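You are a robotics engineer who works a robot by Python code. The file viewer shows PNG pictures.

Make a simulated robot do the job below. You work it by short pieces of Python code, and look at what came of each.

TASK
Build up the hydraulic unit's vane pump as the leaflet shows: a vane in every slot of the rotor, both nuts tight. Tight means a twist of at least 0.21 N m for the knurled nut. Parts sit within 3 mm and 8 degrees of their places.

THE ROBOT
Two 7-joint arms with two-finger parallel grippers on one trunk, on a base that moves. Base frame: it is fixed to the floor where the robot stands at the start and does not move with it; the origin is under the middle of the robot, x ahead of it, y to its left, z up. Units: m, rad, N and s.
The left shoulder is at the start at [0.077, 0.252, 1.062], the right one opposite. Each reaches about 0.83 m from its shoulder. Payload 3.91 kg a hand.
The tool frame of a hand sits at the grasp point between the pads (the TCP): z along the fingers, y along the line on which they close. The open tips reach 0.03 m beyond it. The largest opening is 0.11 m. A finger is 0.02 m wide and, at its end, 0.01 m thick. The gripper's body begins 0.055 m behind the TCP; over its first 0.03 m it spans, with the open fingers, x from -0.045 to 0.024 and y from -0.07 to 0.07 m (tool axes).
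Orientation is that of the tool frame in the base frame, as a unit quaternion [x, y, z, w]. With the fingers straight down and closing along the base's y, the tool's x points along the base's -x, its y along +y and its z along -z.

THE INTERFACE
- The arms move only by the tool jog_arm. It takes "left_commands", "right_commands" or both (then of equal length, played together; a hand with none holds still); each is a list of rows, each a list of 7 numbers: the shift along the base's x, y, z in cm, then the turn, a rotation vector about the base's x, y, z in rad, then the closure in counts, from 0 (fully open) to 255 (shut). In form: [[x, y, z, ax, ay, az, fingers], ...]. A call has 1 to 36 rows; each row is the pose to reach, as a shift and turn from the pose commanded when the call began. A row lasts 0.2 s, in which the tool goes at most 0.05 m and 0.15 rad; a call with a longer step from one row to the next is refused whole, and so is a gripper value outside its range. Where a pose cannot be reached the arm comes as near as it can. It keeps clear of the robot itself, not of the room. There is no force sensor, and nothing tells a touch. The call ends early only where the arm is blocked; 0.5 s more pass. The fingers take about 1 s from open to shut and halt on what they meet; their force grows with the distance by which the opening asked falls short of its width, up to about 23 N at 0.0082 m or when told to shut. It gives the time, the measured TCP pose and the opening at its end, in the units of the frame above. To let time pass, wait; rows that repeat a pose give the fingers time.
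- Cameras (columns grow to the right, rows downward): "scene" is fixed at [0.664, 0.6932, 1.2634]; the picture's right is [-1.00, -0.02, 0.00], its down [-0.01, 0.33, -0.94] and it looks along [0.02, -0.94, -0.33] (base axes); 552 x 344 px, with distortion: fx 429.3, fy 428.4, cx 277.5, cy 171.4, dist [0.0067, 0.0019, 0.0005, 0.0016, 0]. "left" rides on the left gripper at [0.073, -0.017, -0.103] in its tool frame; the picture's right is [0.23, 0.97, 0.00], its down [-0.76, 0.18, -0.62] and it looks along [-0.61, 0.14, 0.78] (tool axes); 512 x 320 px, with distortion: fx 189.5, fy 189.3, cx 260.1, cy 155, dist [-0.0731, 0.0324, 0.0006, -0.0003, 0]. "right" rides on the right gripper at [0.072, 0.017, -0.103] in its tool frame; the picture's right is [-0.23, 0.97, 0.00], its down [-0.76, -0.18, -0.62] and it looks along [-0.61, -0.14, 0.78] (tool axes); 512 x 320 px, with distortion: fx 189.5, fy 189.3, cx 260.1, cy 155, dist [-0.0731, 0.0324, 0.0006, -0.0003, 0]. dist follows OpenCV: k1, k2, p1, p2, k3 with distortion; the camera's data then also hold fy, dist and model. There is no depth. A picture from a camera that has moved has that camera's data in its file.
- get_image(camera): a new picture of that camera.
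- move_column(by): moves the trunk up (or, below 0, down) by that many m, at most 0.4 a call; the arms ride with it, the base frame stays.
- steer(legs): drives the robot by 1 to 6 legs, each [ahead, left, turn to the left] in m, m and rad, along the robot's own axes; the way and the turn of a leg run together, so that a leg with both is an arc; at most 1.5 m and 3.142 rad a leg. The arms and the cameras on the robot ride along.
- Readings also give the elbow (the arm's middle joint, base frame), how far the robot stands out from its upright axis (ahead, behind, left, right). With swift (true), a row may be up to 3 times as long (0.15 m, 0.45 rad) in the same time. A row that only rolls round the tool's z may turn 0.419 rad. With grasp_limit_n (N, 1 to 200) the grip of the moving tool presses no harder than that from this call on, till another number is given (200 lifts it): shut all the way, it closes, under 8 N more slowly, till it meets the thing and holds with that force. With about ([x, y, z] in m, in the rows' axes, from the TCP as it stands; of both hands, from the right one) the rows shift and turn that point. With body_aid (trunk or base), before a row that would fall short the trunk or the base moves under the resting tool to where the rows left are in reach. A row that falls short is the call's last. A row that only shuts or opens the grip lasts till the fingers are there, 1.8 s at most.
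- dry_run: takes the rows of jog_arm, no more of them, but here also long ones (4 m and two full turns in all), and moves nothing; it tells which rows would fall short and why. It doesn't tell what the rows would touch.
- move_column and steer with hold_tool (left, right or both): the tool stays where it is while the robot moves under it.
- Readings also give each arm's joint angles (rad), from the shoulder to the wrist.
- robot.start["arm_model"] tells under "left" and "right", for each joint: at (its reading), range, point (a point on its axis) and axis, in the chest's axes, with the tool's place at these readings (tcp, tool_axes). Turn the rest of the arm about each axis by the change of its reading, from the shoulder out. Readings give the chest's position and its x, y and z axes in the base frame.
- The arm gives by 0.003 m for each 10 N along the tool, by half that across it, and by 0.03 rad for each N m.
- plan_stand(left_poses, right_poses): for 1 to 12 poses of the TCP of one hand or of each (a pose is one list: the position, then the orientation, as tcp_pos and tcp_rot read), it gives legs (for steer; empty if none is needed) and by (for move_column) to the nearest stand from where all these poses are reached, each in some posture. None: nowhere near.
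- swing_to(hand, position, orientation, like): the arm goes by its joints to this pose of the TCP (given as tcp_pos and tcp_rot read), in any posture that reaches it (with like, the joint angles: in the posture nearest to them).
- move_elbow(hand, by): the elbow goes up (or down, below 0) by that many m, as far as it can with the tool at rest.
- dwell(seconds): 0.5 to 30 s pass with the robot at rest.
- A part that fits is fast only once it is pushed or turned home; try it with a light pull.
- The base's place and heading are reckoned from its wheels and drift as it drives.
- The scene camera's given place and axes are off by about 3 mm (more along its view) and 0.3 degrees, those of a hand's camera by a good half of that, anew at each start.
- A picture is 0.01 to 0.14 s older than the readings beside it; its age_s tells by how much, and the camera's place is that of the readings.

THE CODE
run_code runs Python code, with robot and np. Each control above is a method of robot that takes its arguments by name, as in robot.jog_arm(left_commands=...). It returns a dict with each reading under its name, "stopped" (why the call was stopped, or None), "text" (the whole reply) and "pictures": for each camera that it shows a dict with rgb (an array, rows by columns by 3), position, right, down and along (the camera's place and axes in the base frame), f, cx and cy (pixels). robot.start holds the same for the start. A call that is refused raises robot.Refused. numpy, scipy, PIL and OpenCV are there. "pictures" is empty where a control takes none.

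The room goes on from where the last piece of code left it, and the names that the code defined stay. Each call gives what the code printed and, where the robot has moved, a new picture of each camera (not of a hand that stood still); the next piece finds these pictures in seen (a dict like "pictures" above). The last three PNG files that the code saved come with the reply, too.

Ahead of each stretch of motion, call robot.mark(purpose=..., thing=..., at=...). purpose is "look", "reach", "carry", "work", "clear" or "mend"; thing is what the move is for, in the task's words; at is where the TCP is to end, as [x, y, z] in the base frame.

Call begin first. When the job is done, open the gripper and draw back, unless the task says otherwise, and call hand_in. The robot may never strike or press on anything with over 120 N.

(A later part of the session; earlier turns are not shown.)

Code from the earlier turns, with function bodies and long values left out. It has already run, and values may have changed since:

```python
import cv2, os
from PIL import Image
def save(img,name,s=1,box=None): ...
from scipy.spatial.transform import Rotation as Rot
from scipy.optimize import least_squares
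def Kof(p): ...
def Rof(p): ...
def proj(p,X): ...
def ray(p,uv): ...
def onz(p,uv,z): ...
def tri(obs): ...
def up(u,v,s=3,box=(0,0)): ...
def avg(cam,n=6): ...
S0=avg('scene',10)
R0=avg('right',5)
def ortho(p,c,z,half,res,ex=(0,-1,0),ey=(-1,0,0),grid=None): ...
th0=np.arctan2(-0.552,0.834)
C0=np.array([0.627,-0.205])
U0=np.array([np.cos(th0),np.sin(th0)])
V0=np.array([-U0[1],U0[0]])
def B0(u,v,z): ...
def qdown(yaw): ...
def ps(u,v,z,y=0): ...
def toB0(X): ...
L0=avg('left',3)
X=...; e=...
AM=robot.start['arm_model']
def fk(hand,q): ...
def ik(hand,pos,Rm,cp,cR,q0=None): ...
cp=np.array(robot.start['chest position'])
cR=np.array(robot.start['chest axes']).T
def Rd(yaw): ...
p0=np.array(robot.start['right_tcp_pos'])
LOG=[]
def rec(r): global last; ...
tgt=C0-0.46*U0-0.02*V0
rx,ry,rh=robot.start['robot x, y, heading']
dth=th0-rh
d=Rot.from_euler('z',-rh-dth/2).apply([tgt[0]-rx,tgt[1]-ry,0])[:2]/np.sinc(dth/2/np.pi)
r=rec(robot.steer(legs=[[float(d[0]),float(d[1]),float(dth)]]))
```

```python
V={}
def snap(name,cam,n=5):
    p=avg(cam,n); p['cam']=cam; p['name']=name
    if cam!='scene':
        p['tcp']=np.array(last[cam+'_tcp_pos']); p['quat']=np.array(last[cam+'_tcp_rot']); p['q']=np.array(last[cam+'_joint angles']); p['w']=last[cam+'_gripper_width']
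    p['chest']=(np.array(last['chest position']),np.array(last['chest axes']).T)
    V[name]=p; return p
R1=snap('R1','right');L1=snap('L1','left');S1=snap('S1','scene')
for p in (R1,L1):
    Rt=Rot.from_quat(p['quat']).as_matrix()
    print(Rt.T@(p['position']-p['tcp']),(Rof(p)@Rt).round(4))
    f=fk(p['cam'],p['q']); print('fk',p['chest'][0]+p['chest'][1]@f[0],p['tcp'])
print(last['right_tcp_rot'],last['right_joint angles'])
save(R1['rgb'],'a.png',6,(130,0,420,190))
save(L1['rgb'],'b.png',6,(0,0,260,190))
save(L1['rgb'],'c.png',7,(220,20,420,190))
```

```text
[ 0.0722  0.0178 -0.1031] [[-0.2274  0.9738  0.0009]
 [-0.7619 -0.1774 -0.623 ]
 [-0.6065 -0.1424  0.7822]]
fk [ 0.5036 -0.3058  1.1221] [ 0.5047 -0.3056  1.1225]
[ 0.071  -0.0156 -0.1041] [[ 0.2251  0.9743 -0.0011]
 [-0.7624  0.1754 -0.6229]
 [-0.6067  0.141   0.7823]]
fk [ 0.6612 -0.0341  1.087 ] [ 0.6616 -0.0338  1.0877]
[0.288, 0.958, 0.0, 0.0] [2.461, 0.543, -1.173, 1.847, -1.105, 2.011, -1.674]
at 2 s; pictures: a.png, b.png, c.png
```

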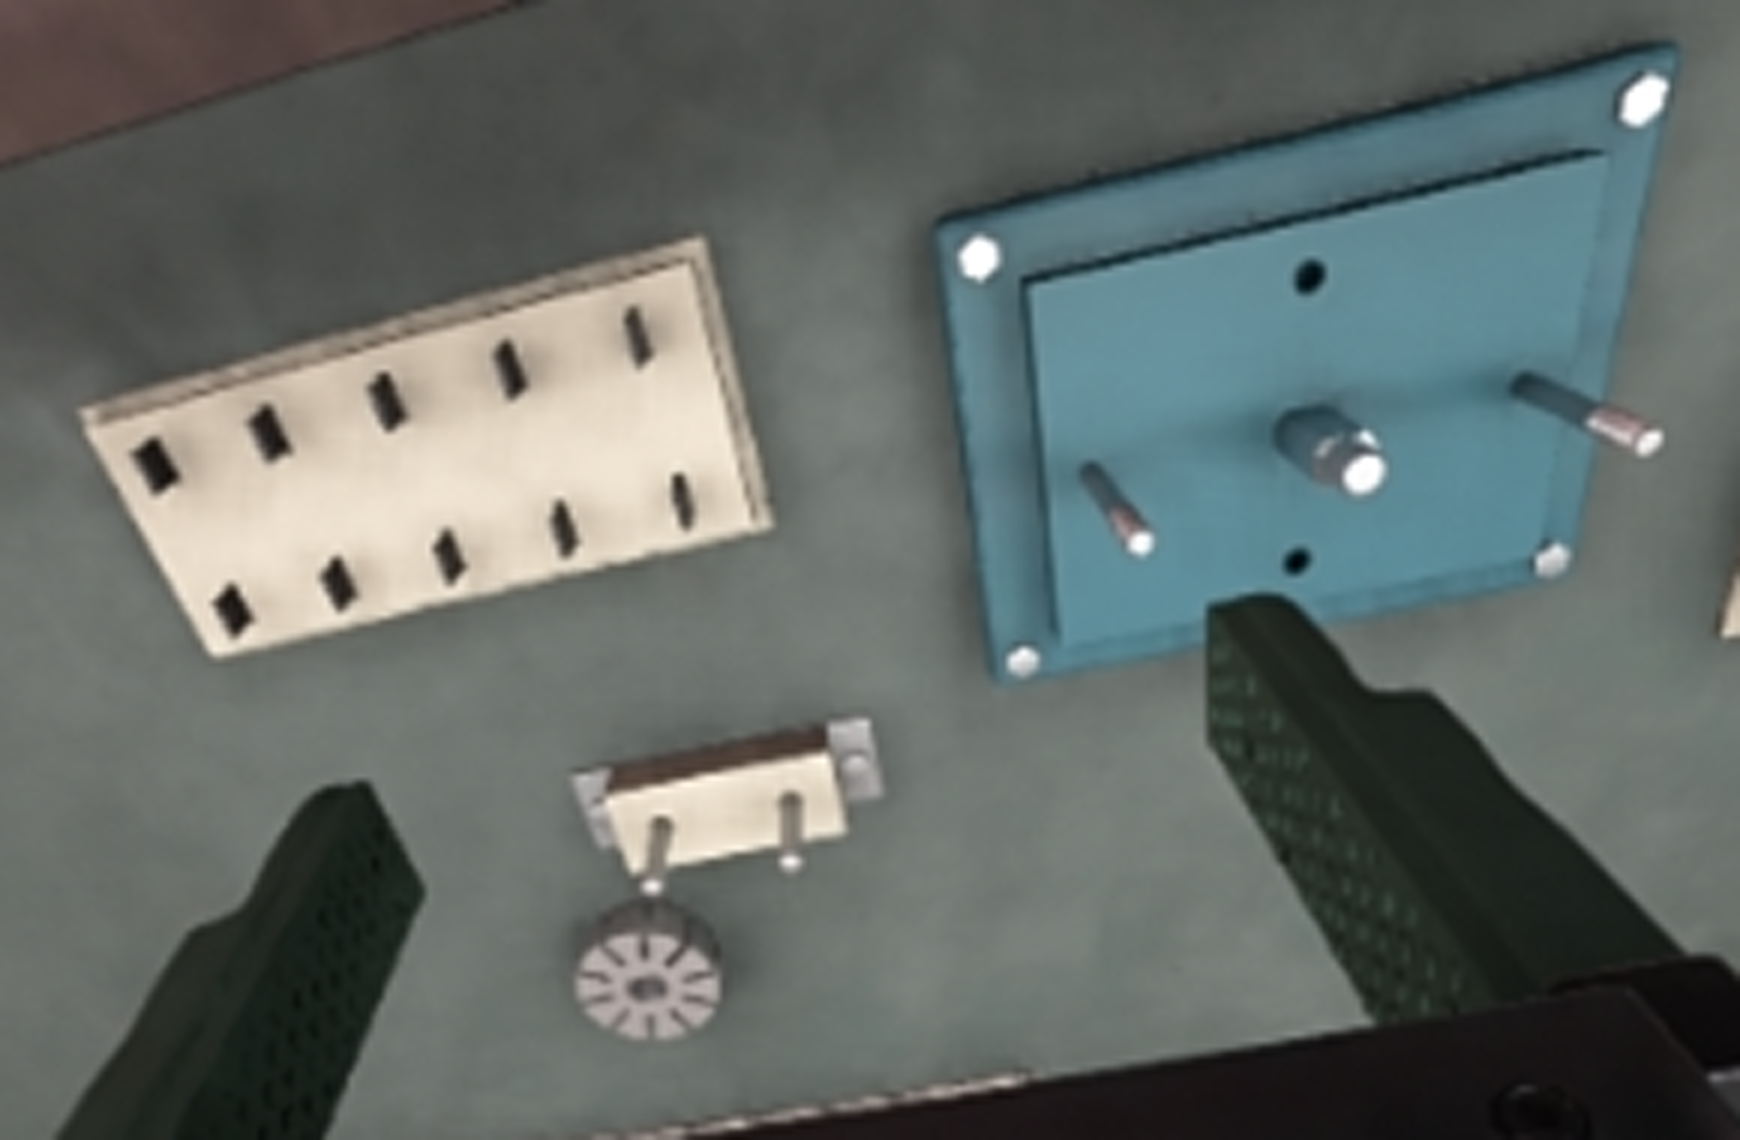

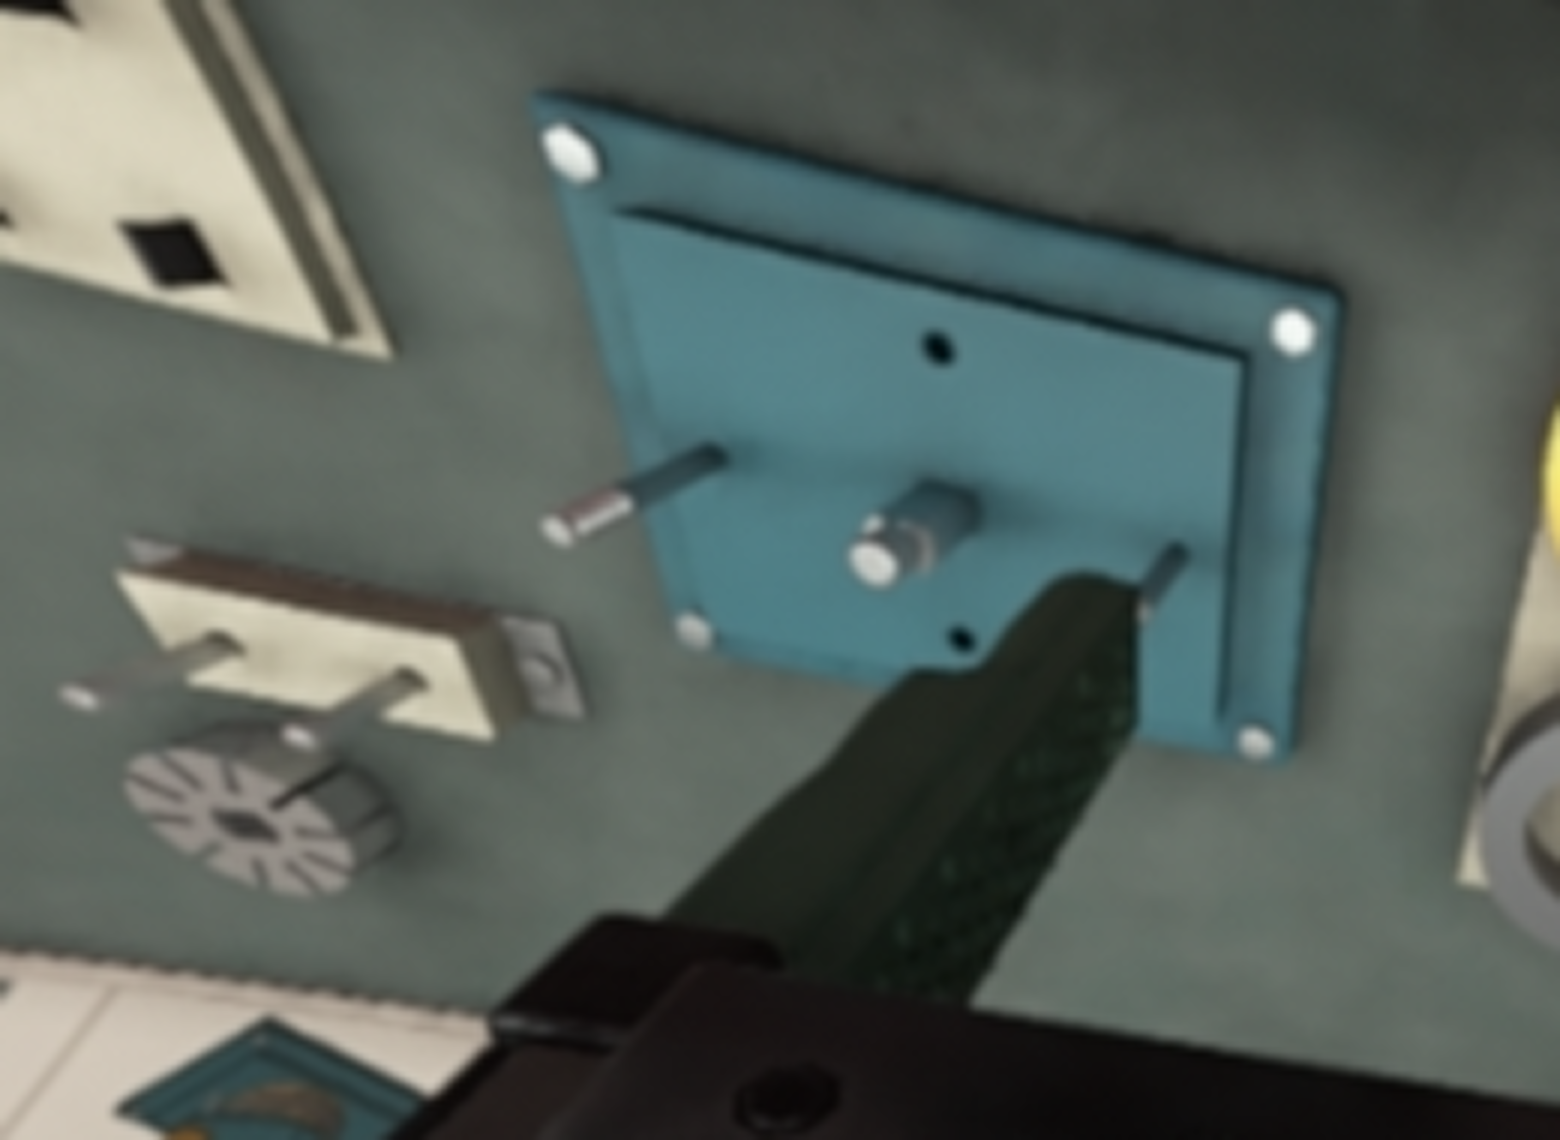

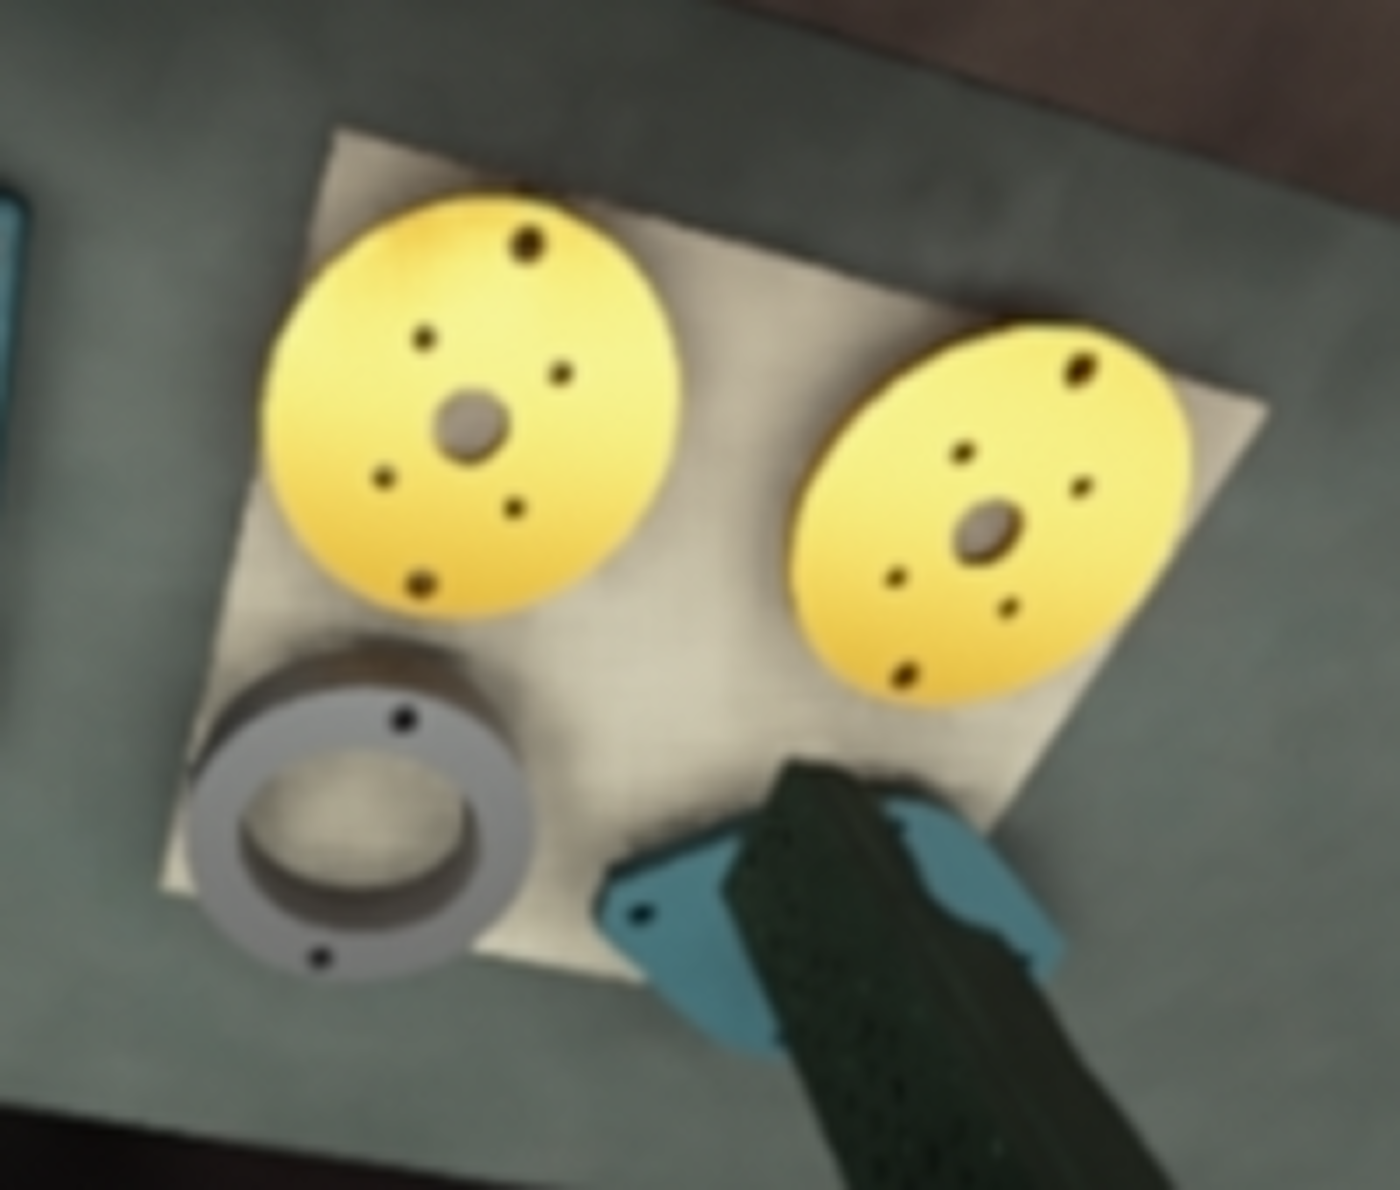

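```python
fr=lambda u,v:up(u,v,6,(130,0)); fl=lambda u,v:up(u,v,6,(0,0))
pairs={'boltFR':((978,258),(572,152)),'boltFL':((1643,98),(1292,331)),'boltBR':((1022,660),(694,630)),'boltBL':((1552,558),(1255,742)),
'holeF':((1309,276),(938,348)),'holeB':((1296,561),(961,638)),'studRtop':((1139,541),(556,530)),'shafttop':((1363,472),(872,563)),
'pinR':((652,885),(78,694)),'pinL':((790,861),(299,737)),'pinRb':((660,826),(226,645)),'pinLb':((790,802),(410,682)),'rotor':((648,986),(248,823)),'rackc':((771,527),(392,357))}
T={}
for k,(a,b) in pairs.items():
    X,e=tri([(R1,fr(*a)),(L1,fl(*b))]);T[k]=X; print(k,X,toB0(X),e.round(2))
print(np.degrees(np.arctan2(*((T['holeB']-T['holeF'])[[1,0]]))),np.linalg.norm(T['holeB']-T['holeF']))
print(np.degrees(np.arctan2(*((T['boltFL']-T['boltFR'])[[1,0]])))-90)
```

```text
boltFR [ 0.5247 -0.246   0.8575] [-0.0627 -0.0906  0.8575] [-0.38 -1.11 -0.17  0.96]
boltFL [ 0.6252 -0.0972  0.8568] [-0.061   0.0889  0.8568] [-0.25 -0.68 -0.1   0.74]
boltBR [ 0.6315 -0.3178  0.8572] [ 0.066  -0.0916  0.8572] [-0.14 -0.44 -0.03  0.41]
boltBL [ 0.7323 -0.1688  0.8567] [0.0678 0.0883 0.8567] [-0.1  -0.31 -0.02  0.32]
holeF [ 0.5935 -0.1841  0.8678] [-0.0395 -0.001   0.8678] [-0.25 -0.75 -0.09  0.74]
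holeB [ 0.6635 -0.2314  0.8675] [ 0.045  -0.0018  0.8675] [-0.19 -0.6  -0.05  0.59]
studRtop [ 0.5922 -0.2613  0.9303] [ 0.002  -0.0661  0.9303] [-0.17 -0.52 -0.05  0.48]
shafttop [ 0.6282 -0.2077  0.9137] [ 0.0025 -0.0016  0.9137] [-0.16 -0.49 -0.04  0.48]
pinR [ 0.5817 -0.4538  0.9022] [ 0.0995 -0.2325  0.9022] [-0.16 -0.49 -0.04  0.42]
pinL [ 0.6104 -0.4134  0.9019] [ 0.1012 -0.1829  0.9019] [-0.11 -0.34 -0.02  0.3 ]
pinRb [ 0.5827 -0.4558  0.8621] [ 0.1015 -0.2335  0.8621] [-0.07 -0.22 -0.02  0.19]
pinLb [ 0.6109 -0.4135  0.8633] [ 0.1016 -0.1828  0.8633] [-0.06 -0.19 -0.01  0.17]
rotor [ 0.6305 -0.522   0.8612] [ 0.1779 -0.2624  0.8612] [-0.13 -0.41 -0.02  0.36]
rackc [ 0.5392 -0.3479  0.8413] [ 0.0056 -0.1677  0.8413] [-0.24 -0.7  -0.09  0.61]
-34.03133619241889 0.08451632763103042
-34.05259549539153
at 2 s; pictures: none, as the robot has not moved
```

```python
TH=np.radians(-34.05); C=np.array([0.6285,-0.2077,0.]); RW=Rot.from_euler('z',TH).as_matrix()
def W(u,v=None,z=None):
    X=np.asarray(u,float) if v is None else np.array([u,v,z],float)
    return C+X@RW.T
def toW(X): return (np.asarray(X)-C)@RW
DOWN=Rot.from_quat([0,1,0,0]).as_matrix()
def ori(yaw=0,tilt=0,roll=0):  # degrees, in the bench frame; tilt>0: fingers point ahead
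    return RW@Rot.from_euler('ZYX',[yaw,-tilt,roll],degrees=True).as_matrix()@DOWN
CAMN={'right':(np.array([0.072,0.017,-0.103]),Rof(R1)@Rot.from_quat(R1['quat']).as_matrix()),'left':(np.array([0.073,-0.017,-0.103]),Rof(L1)@Rot.from_quat(L1['quat']).as_matrix())}
def fakecam(hand,pos,Rm):
    p={k:R1[k] for k in('f','fy','cx','cy','dist')}; t,Rc=CAMN[hand]
    p['position']=pos+Rm@t; p['right'],p['down'],p['along']=Rc@Rm.T; return p
bl=onz(S0,up(440,942,8,(180,60)),0.843); br=onz(S0,up(1047,676,8,(180,60)),0.843)
def onplane(p,uv,n,X0):
    d=ray(p,uv); return p['position']+d*(((X0-p['position'])@n)/(d@n))[...,None]
tl=onplane(S0,up(95,162,8,(180,60)),RW[:,1],bl); tr=onplane(S0,up(775,65,8,(180,60)),RW[:,1],br)
print(toW(bl),toW(br),toW(tl),toW(tr))
LEAF=(tl,tr,br,bl)
def leafview(p,n=(1400,1000),Q=None):
    tl,tr,br,bl=Q or LEAF
    a,b=np.meshgrid((np.arange(n[0])+.5)/n[0],(np.arange(n[1])+.5)/n[1]); a=a[...,None];b=b[...,None]
    X=(tl*(1-a)+tr*a)*(1-b)+(bl*(1-a)+br*a)*b
    uv=proj(p,X).astype(np.float32); return cv2.remap(p['rgb'],uv[...,0],uv[...,1],cv2.INTER_CUBIC)
ims=[]
for pos,y,t in [(W(0.17,-0.30,1.10),0,45),(W(0.20,-0.29,1.05),0,55),(W(0.16,-0.25,1.04),-10,60),(W(0.22,-0.30,1.08),0,55)]:
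    p=fakecam('right',pos,ori(y,t)); im=R1['rgb'].copy()
    tl,tr,br,bl=LEAF
    for b in (0.1,0.39,0.68,0.97):
        cv2.polylines(im,[proj(p,[(tl*(1-a)+tr*a)*(1-b)+(bl*(1-a)+br*a)*b for a in np.linspace(0,1,20)]).round().astype(np.int32)],False,(255,0,0))
    for a in (0,.25,.5,.75,1):
        cv2.polylines(im,[proj(p,[(tl*(1-a)+tr*a)*(1-b)+(bl*(1-a)+br*a)*b for b in np.linspace(0,1,20)]).round().astype(np.int32)],False,(255,0,0))
    ims.append(im)
save(np.vstack([np.hstack(ims[:2]),np.hstack(ims[2:])]),'a.png',1.5)
save(leafview(L1),'b.png'); save(leafview(R0),'c.png')
```

```text
[ 0.2929 -0.1056  0.843 ] [ 0.2997 -0.5358  0.843 ] [ 0.4432 -0.1056  1.108 ] [ 0.4516 -0.5358  1.1068]
at 2 s; pictures: a.png, b.png, c.png
```

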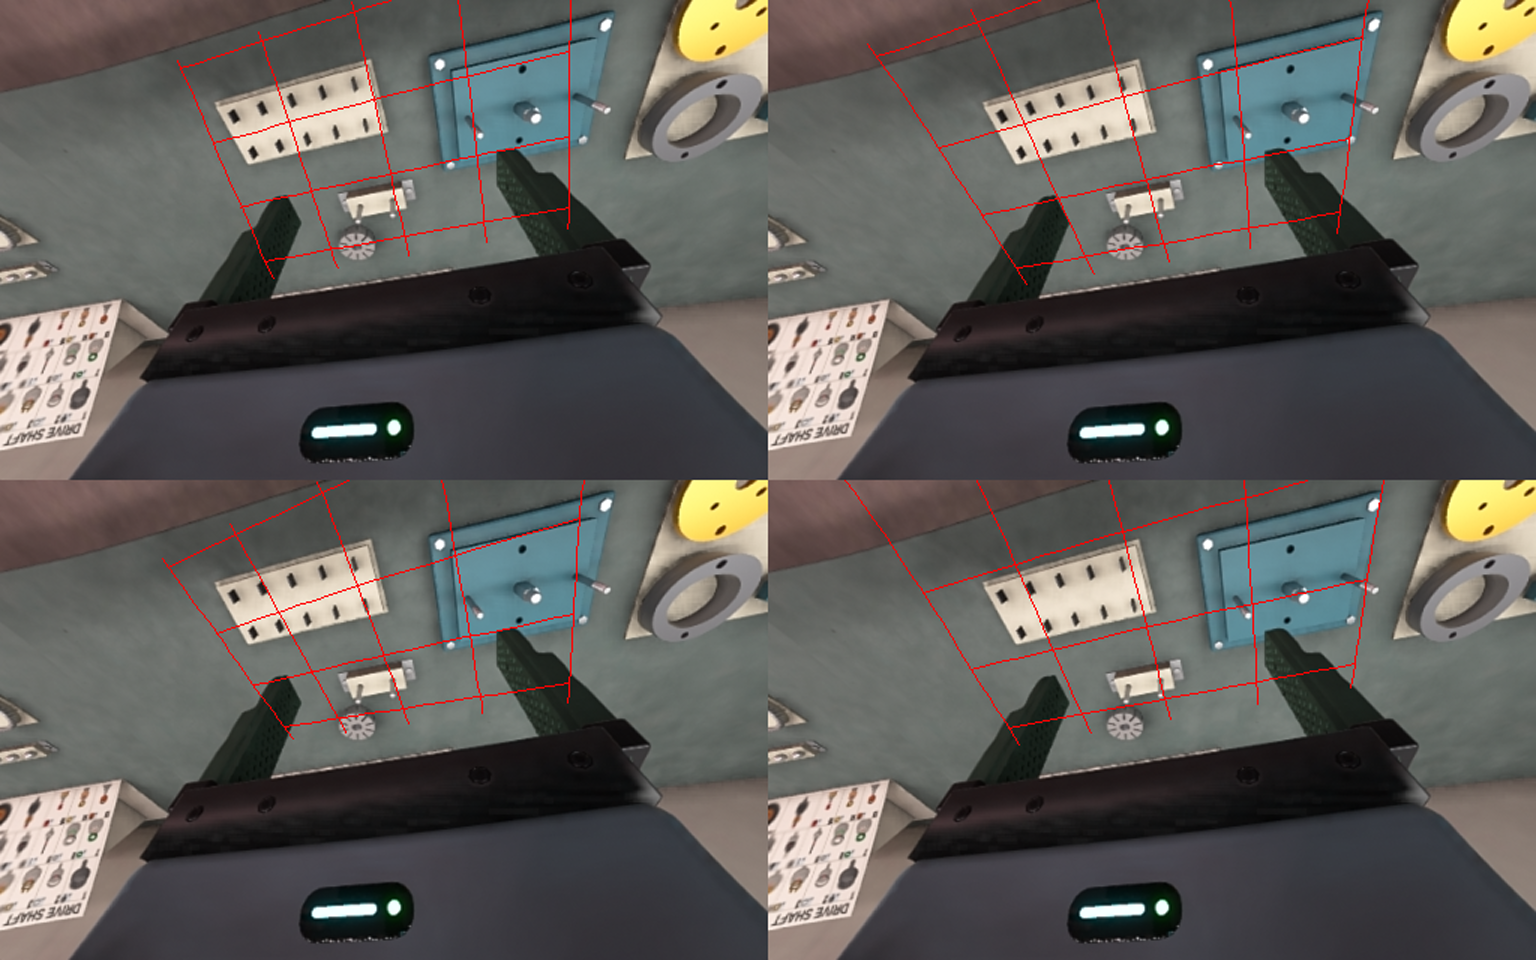

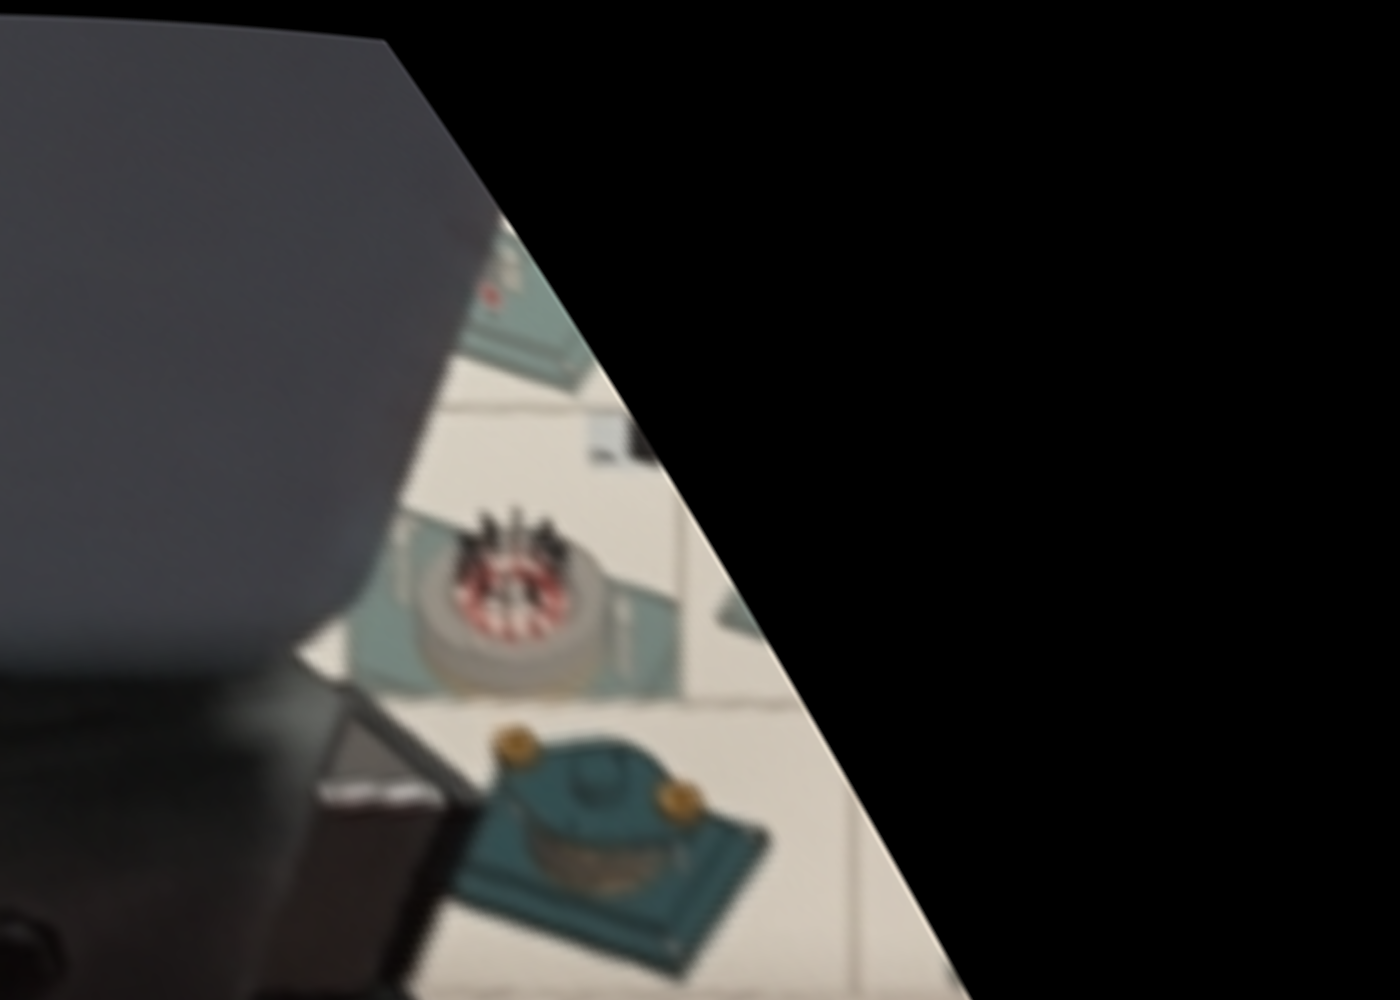

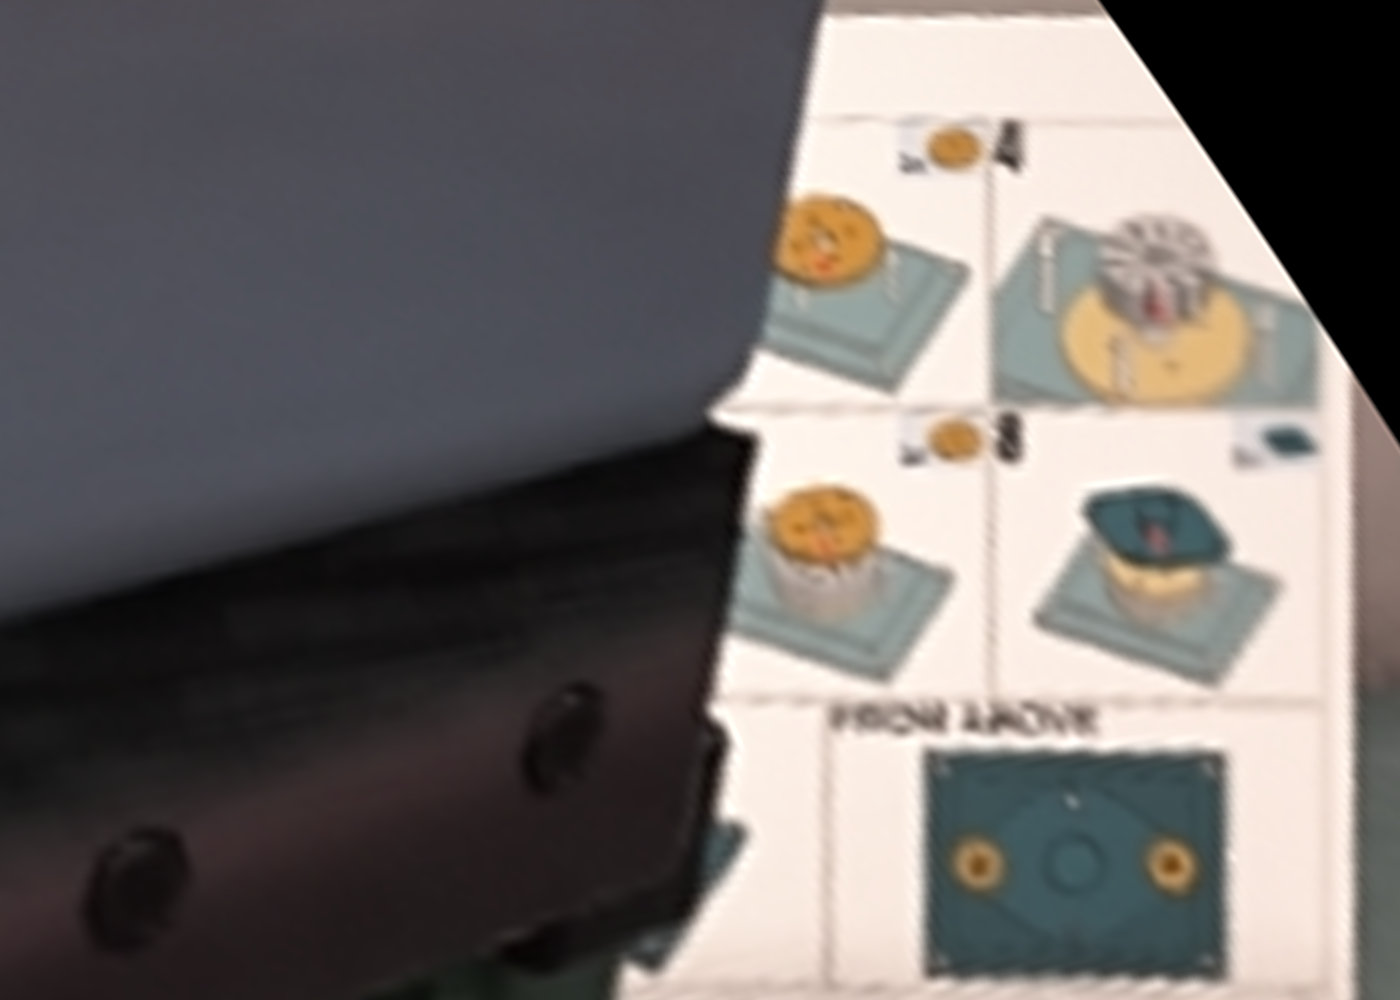

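```python
from scipy.spatial.transform import Slerp
def cnt(w): return float(np.clip(255*(1-w/0.11),0,255))
def meas(hand,r=None):
    r=r or last
    return np.array(r[hand+'_tcp_pos']),Rot.from_quat(r[hand+'_tcp_rot']).as_matrix()
CMD={}
for h,p in (('right',R1),('left',L1)):
    pos,Rm=meas(h); pc=p['position']-Rm@CAMN[h][0]
    CMD[h]=[(pos+pc)/2,Rm,0.]
def plan(hand,wps,v=0.18,w=0.6,blend=0.03,vend=None,acc=0.6):
    # wps: (pos in bench frame or None, R or None, counts or None[, speed])
    P_=[CMD[hand][0]];R_=[CMD[hand][1]];G=[CMD[hand][2]];SP=[]
    for wp in wps:
        P_.append(P_[-1] if wp[0] is None else W(wp[0])); R_.append(R_[-1] if wp[1] is None else wp[1]); G.append(G[-1] if wp[2] is None else wp[2]); SP.append(wp[3] if len(wp)>3 else v)
    rv=[np.zeros(3)]
    for Rm in R_[1:]:
        a=Rot.from_matrix(Rm@R_[0].T).as_rotvec(); n=np.linalg.norm(a)
        if n>1e-6:
            b=a*(1-2*np.pi/n)
            if np.linalg.norm(b-rv[-1])<np.linalg.norm(a-rv[-1]): a=b
        rv.append(a)
    Y=np.c_[np.array(P_)-P_[0],np.array(rv),G]
    Ts=[max(np.linalg.norm(Y[i+1,:3]-Y[i,:3])/SP[i],np.linalg.norm(Y[i+1,3:6]-Y[i,3:6])/w,0.02) for i in range(len(Y)-1)]
    t=np.r_[0,np.cumsum(Ts)]; dt=0.01; k=max(1,int(min(acc,t[-1])/dt))
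    tt=np.arange(-k,int(t[-1]/dt)+k+2)*dt
    D=np.stack([np.interp(tt,t,Y[:,j]) for j in range(7)],1)
    Dm=np.stack([np.convolve(D[:,j],np.ones(k)/k,'valid') for j in range(7)],1)
    n=max(1,int(np.ceil((len(Dm)-1)*dt/0.2-0.25)))
    idx=np.linspace(0,len(Dm)-1,n+1)[1:]
    rows=np.stack([np.interp(idx,np.arange(len(Dm)),Dm[:,j]) for j in range(7)],1); rows[-1]=Y[-1]
    return rows
def fmt(rows): return [[*map(float,r[:3]*100),*map(float,r[3:6]),float(np.clip(round(r[6]),0,255))] for r in rows]
def status(hand):
    pos,Rm=meas(hand)
    print(hand,'t',last['t'],'tcpW',toW(pos),'meas-cmd mm',((pos-CMD[hand][0])@RW*1000).round(1),'rot mrad',(Rot.from_matrix(Rm@CMD[hand][1].T).as_rotvec()@RW*1000).round(1),'w',last[hand+'_gripper_width'],'q',last[hand+'_joint angles'],'STOP '+str(last['stopped']) if last['stopped'] else '')
def play(rowsd,quiet=False,**kw):
    n=max(len(r) for r in rowsd.values()); args={}
    for h in rowsd:
        r=np.asarray(rowsd[h],float); r=np.vstack([r]+[r[-1:]]*(n-len(r))); rowsd[h]=r; args[h+'_commands']=fmt(r)
    r=rec(robot.jog_arm(**args,**kw))
    for h in rowsd:
        e=rowsd[h][-1]; CMD[h]=[CMD[h][0]+e[:3],Rot.from_rotvec(e[3:6]).as_matrix()@CMD[h][1],e[6]]
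        LOG[-1]['cmd_'+h]=(CMD[h][0].copy(),CMD[h][1].copy())
        if not quiet: status(h)
    if r['stopped']: print(r['text'])
    return r
def go(hand,wps,hold=0,kw={},**k):
    rows=plan(hand,wps,**k)
    if hold: rows=np.vstack([rows]+[rows[-1:]]*hold)
    return play({hand:rows},**kw)
def dry(hand,wps,**k):
    rows=plan(hand,wps,**k); print(len(rows),'rows:',robot.dry_run(**{hand+'_commands':fmt(rows)})['text'])
def grip(hand,c,**kw): return play({hand:np.array([[0,0,0,0,0,0,c]])},**kw)
def mark(purpose,thing,at): robot.mark(purpose=purpose,thing=thing,at=[float(x) for x in W(at)])
_snap=snap
def snap(name,cam,n=5):
    p=_snap(name,cam,n)
    if cam!='scene': p['cmd']=(CMD[cam][0].copy(),CMD[cam][1].copy())
    return p
for k in T: print(k,toW(T[k]))
wps=[([0.1005,-0.181,0.965],ori(0),cnt(0.03))]
dry('right',wps)
mark('reach','first dowel pin',[0.1005,-0.181,0.912])
go('right',wps)
R2=snap('R2','right'); save(R2['rgb'],'a.png',3)
```

```text
boltFR [-0.0646 -0.0898  0.8575]
boltFL [-0.0646  0.0897  0.8568]
boltBR [ 0.0642 -0.0896  0.8572]
boltBL [0.0642 0.0903 0.8567]
holeF [-0.0422 -0.      0.8678]
holeB [0.0423 0.     0.8675]
studRtop [-0.0001 -0.0647  0.9303]
shafttop [-0.0002 -0.0002  0.9137]
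pinR [ 0.099  -0.2301  0.9022]
pinL [ 0.1002 -0.1806  0.9019]
pinRb [ 0.101  -0.2312  0.8621]
pinLb [ 0.1006 -0.1804  0.8633]
rotor [ 0.1777 -0.2593  0.8612]
rackc [ 0.0045 -0.1662  0.8413]
9 rows: every row is in reach
right t 4.8 tcpW [ 0.0997 -0.1795  0.9639] meas-cmd mm [-0.8  1.5 -1.1] rot mrad [-1.9 -0.6  1.4] w 0.0303 q [2.295, 0.562, -1.541, 1.555, -1.435, 1.688, -2.131]
at 5 s; pictures: scene, right, a.png
```

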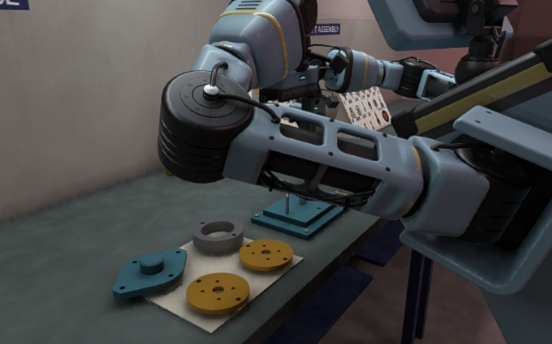

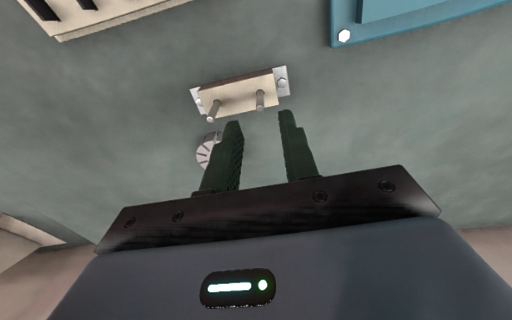

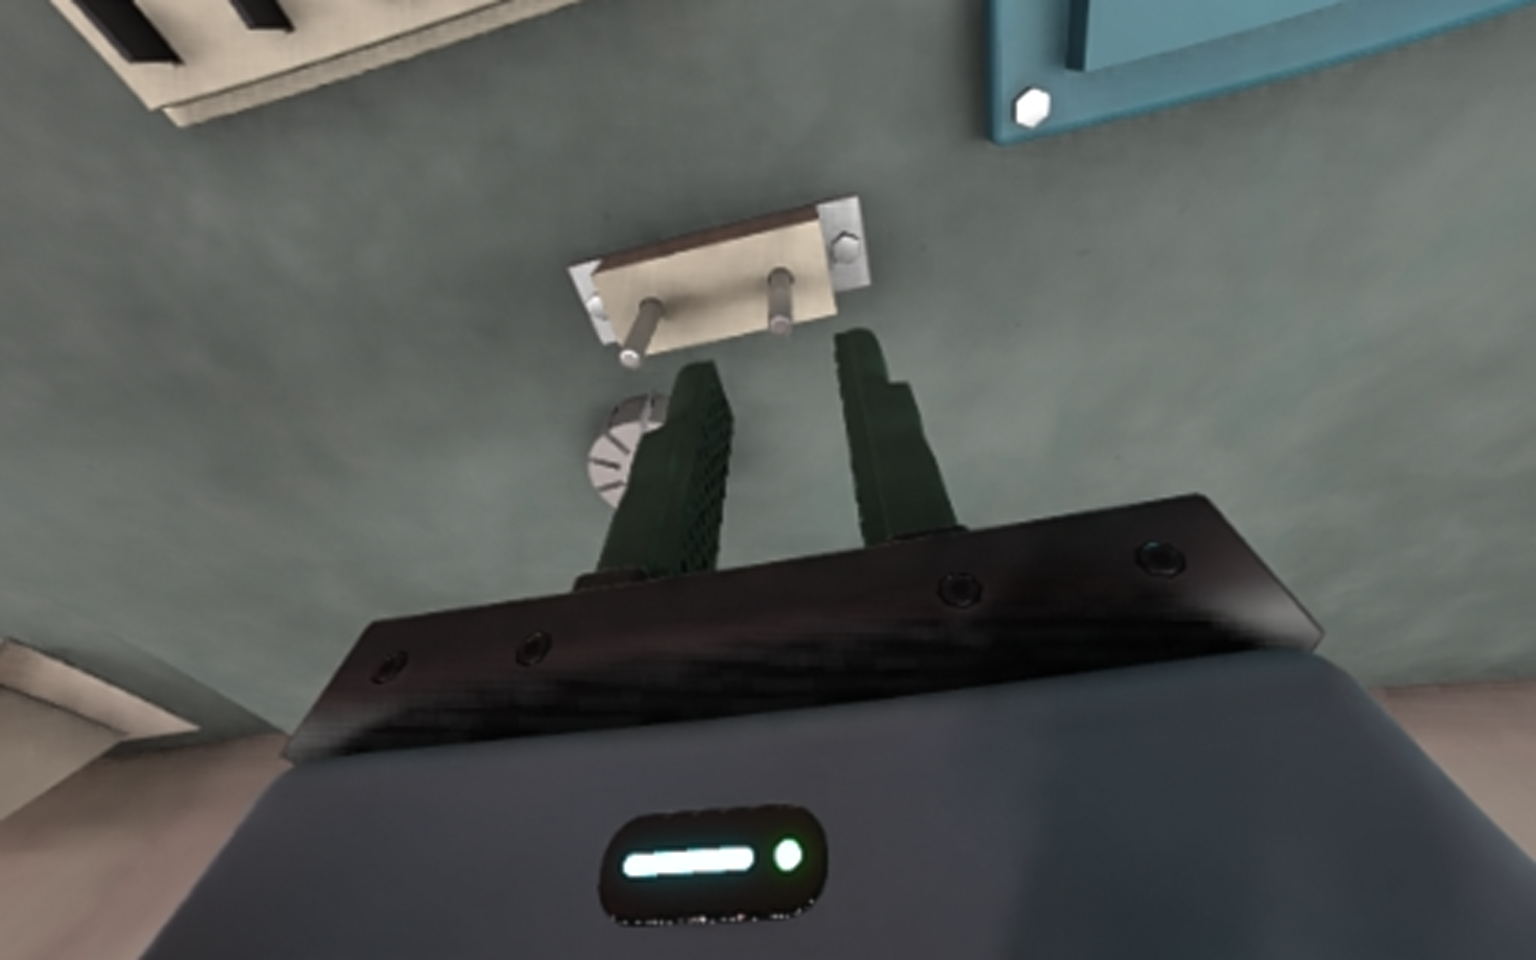

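```python
def zoom(p,box,s,name,pts=None,curves=None,gamma=1.0):
    x0,y0,x1,y1=box; im=p['rgbf'][y0:y1,x0:x1]
    im=cv2.resize(im,None,fx=s,fy=s,interpolation=cv2.INTER_CUBIC)
    im=np.clip(255*(np.clip(im,0,255)/255)**gamma,0,255).astype(np.uint8).copy()
    f=lambda uv:(np.asarray(uv)-[x0,y0]+.5)*s-.5
    if pts is not None:
        for q in np.reshape(pts,(-1,2)):
            q=f(q)
            if np.all(np.abs(q)<1e4): cv2.drawMarker(im,tuple(int(round(a)) for a in q),(255,0,0),cv2.MARKER_CROSS,9,1)
    for c in curves or []:
        cv2.polylines(im,[(f(c)*16).round().astype(np.int32)],False,(255,0,0),1,cv2.LINE_AA,4)
    if name: Image.fromarray(im).save(name)
    return im
def toolpts(p,X):
    t,Rc=CAMN[p['cam']]; q=dict(p); q['position']=t; q['right'],q['down'],q['along']=Rc; return proj(q,X)
def fingerc(p):
    w=p['w']/2; cs=[]
    for s in(-1,1):
        cs.append(toolpts(p,[[.01,s*w,-.04],[.01,s*w,.03],[-.01,s*w,.03],[-.01,s*w,-.04]])); cs.append(toolpts(p,[[.01,s*w,.03],[.01,s*(w+.01),.03]]))
    return cs
zoom(R2,(180,55,320,195),10,'a.png',curves=fingerc(R2),pts=proj(R2,[T['pinL'],T['pinR'],T['pinLb'],T['pinRb']]),gamma=0.6)
zoom(R1,(140,90,400,210),6,'b.png',curves=fingerc(R1),gamma=0.6)
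zoom(R2,(0,0,130,50),10,'c.png',gamma=0.6)
for p in (R1,R2):
    Rt=Rot.from_quat(p['quat']).as_matrix()
    print(Rt.T@(p['position']-p['tcp']),Rot.from_matrix(Rof(p)@Rt@CAMN['right'][1].T).as_rotvec())
    f=fk(p['cam'],p['q']); print('fk',toW(p['chest'][0]+p['chest'][1]@f[0]),toW(p['tcp']),toW(p['position']-Rt@CAMN['right'][0]))
print(last['text'])
```

```text
[ 0.0722  0.0178 -0.1031] [0. 0. 0.]
fk [-0.0485 -0.1512  1.1221] [-0.0478 -0.1504  1.1225] [-0.0479 -0.1497  1.1226]
[ 0.0724  0.0164 -0.1043] [ 0.0016 -0.0035 -0.0005]
fk [ 0.0989 -0.1793  0.965 ] [ 0.0997 -0.1795  0.9639] [ 0.0993 -0.18    0.9652]
t: 4.8
left_tcp_pos: [0.6615, -0.0337, 1.088]
left_tcp_rot: [0.287, 0.958, 0.0, 0.0]
left_gripper_width: 0.11
left_joint angles: [2.426, 0.738, -1.213, 2.037, 2.046, -1.946, 1.431]
left_elbow: [0.761, 0.2291, 1.1511]
right_tcp_pos: [0.6106, -0.4122, 0.9639]
right_tcp_rot: [0.292, 0.956, -0.001, 0.0]
right_gripper_width: 0.0303
right_joint angles: [2.295, 0.562, -1.541, 1.555, -1.435, 1.688, -2.131]
right_elbow: [0.3195, -0.509, 1.1138]
right joints allow a turn about the tool's z of: [5.236, -0.873]
trunk travel left (down, up): [-0.325, 0.189]
robot x, y, heading: [0.2336, 0.0323, -0.585]
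stands out: [0.61, 0.311, 0.528, 0.471]
chest position: [0.2836, 0.0002, 1.0756]
chest axes: [[0.7063, -0.4679, -0.5312], [0.5523, 0.8336, 0.0], [0.4428, -0.2934, 0.8472]]
at 5 s; pictures: a.png, b.png, c.png
```

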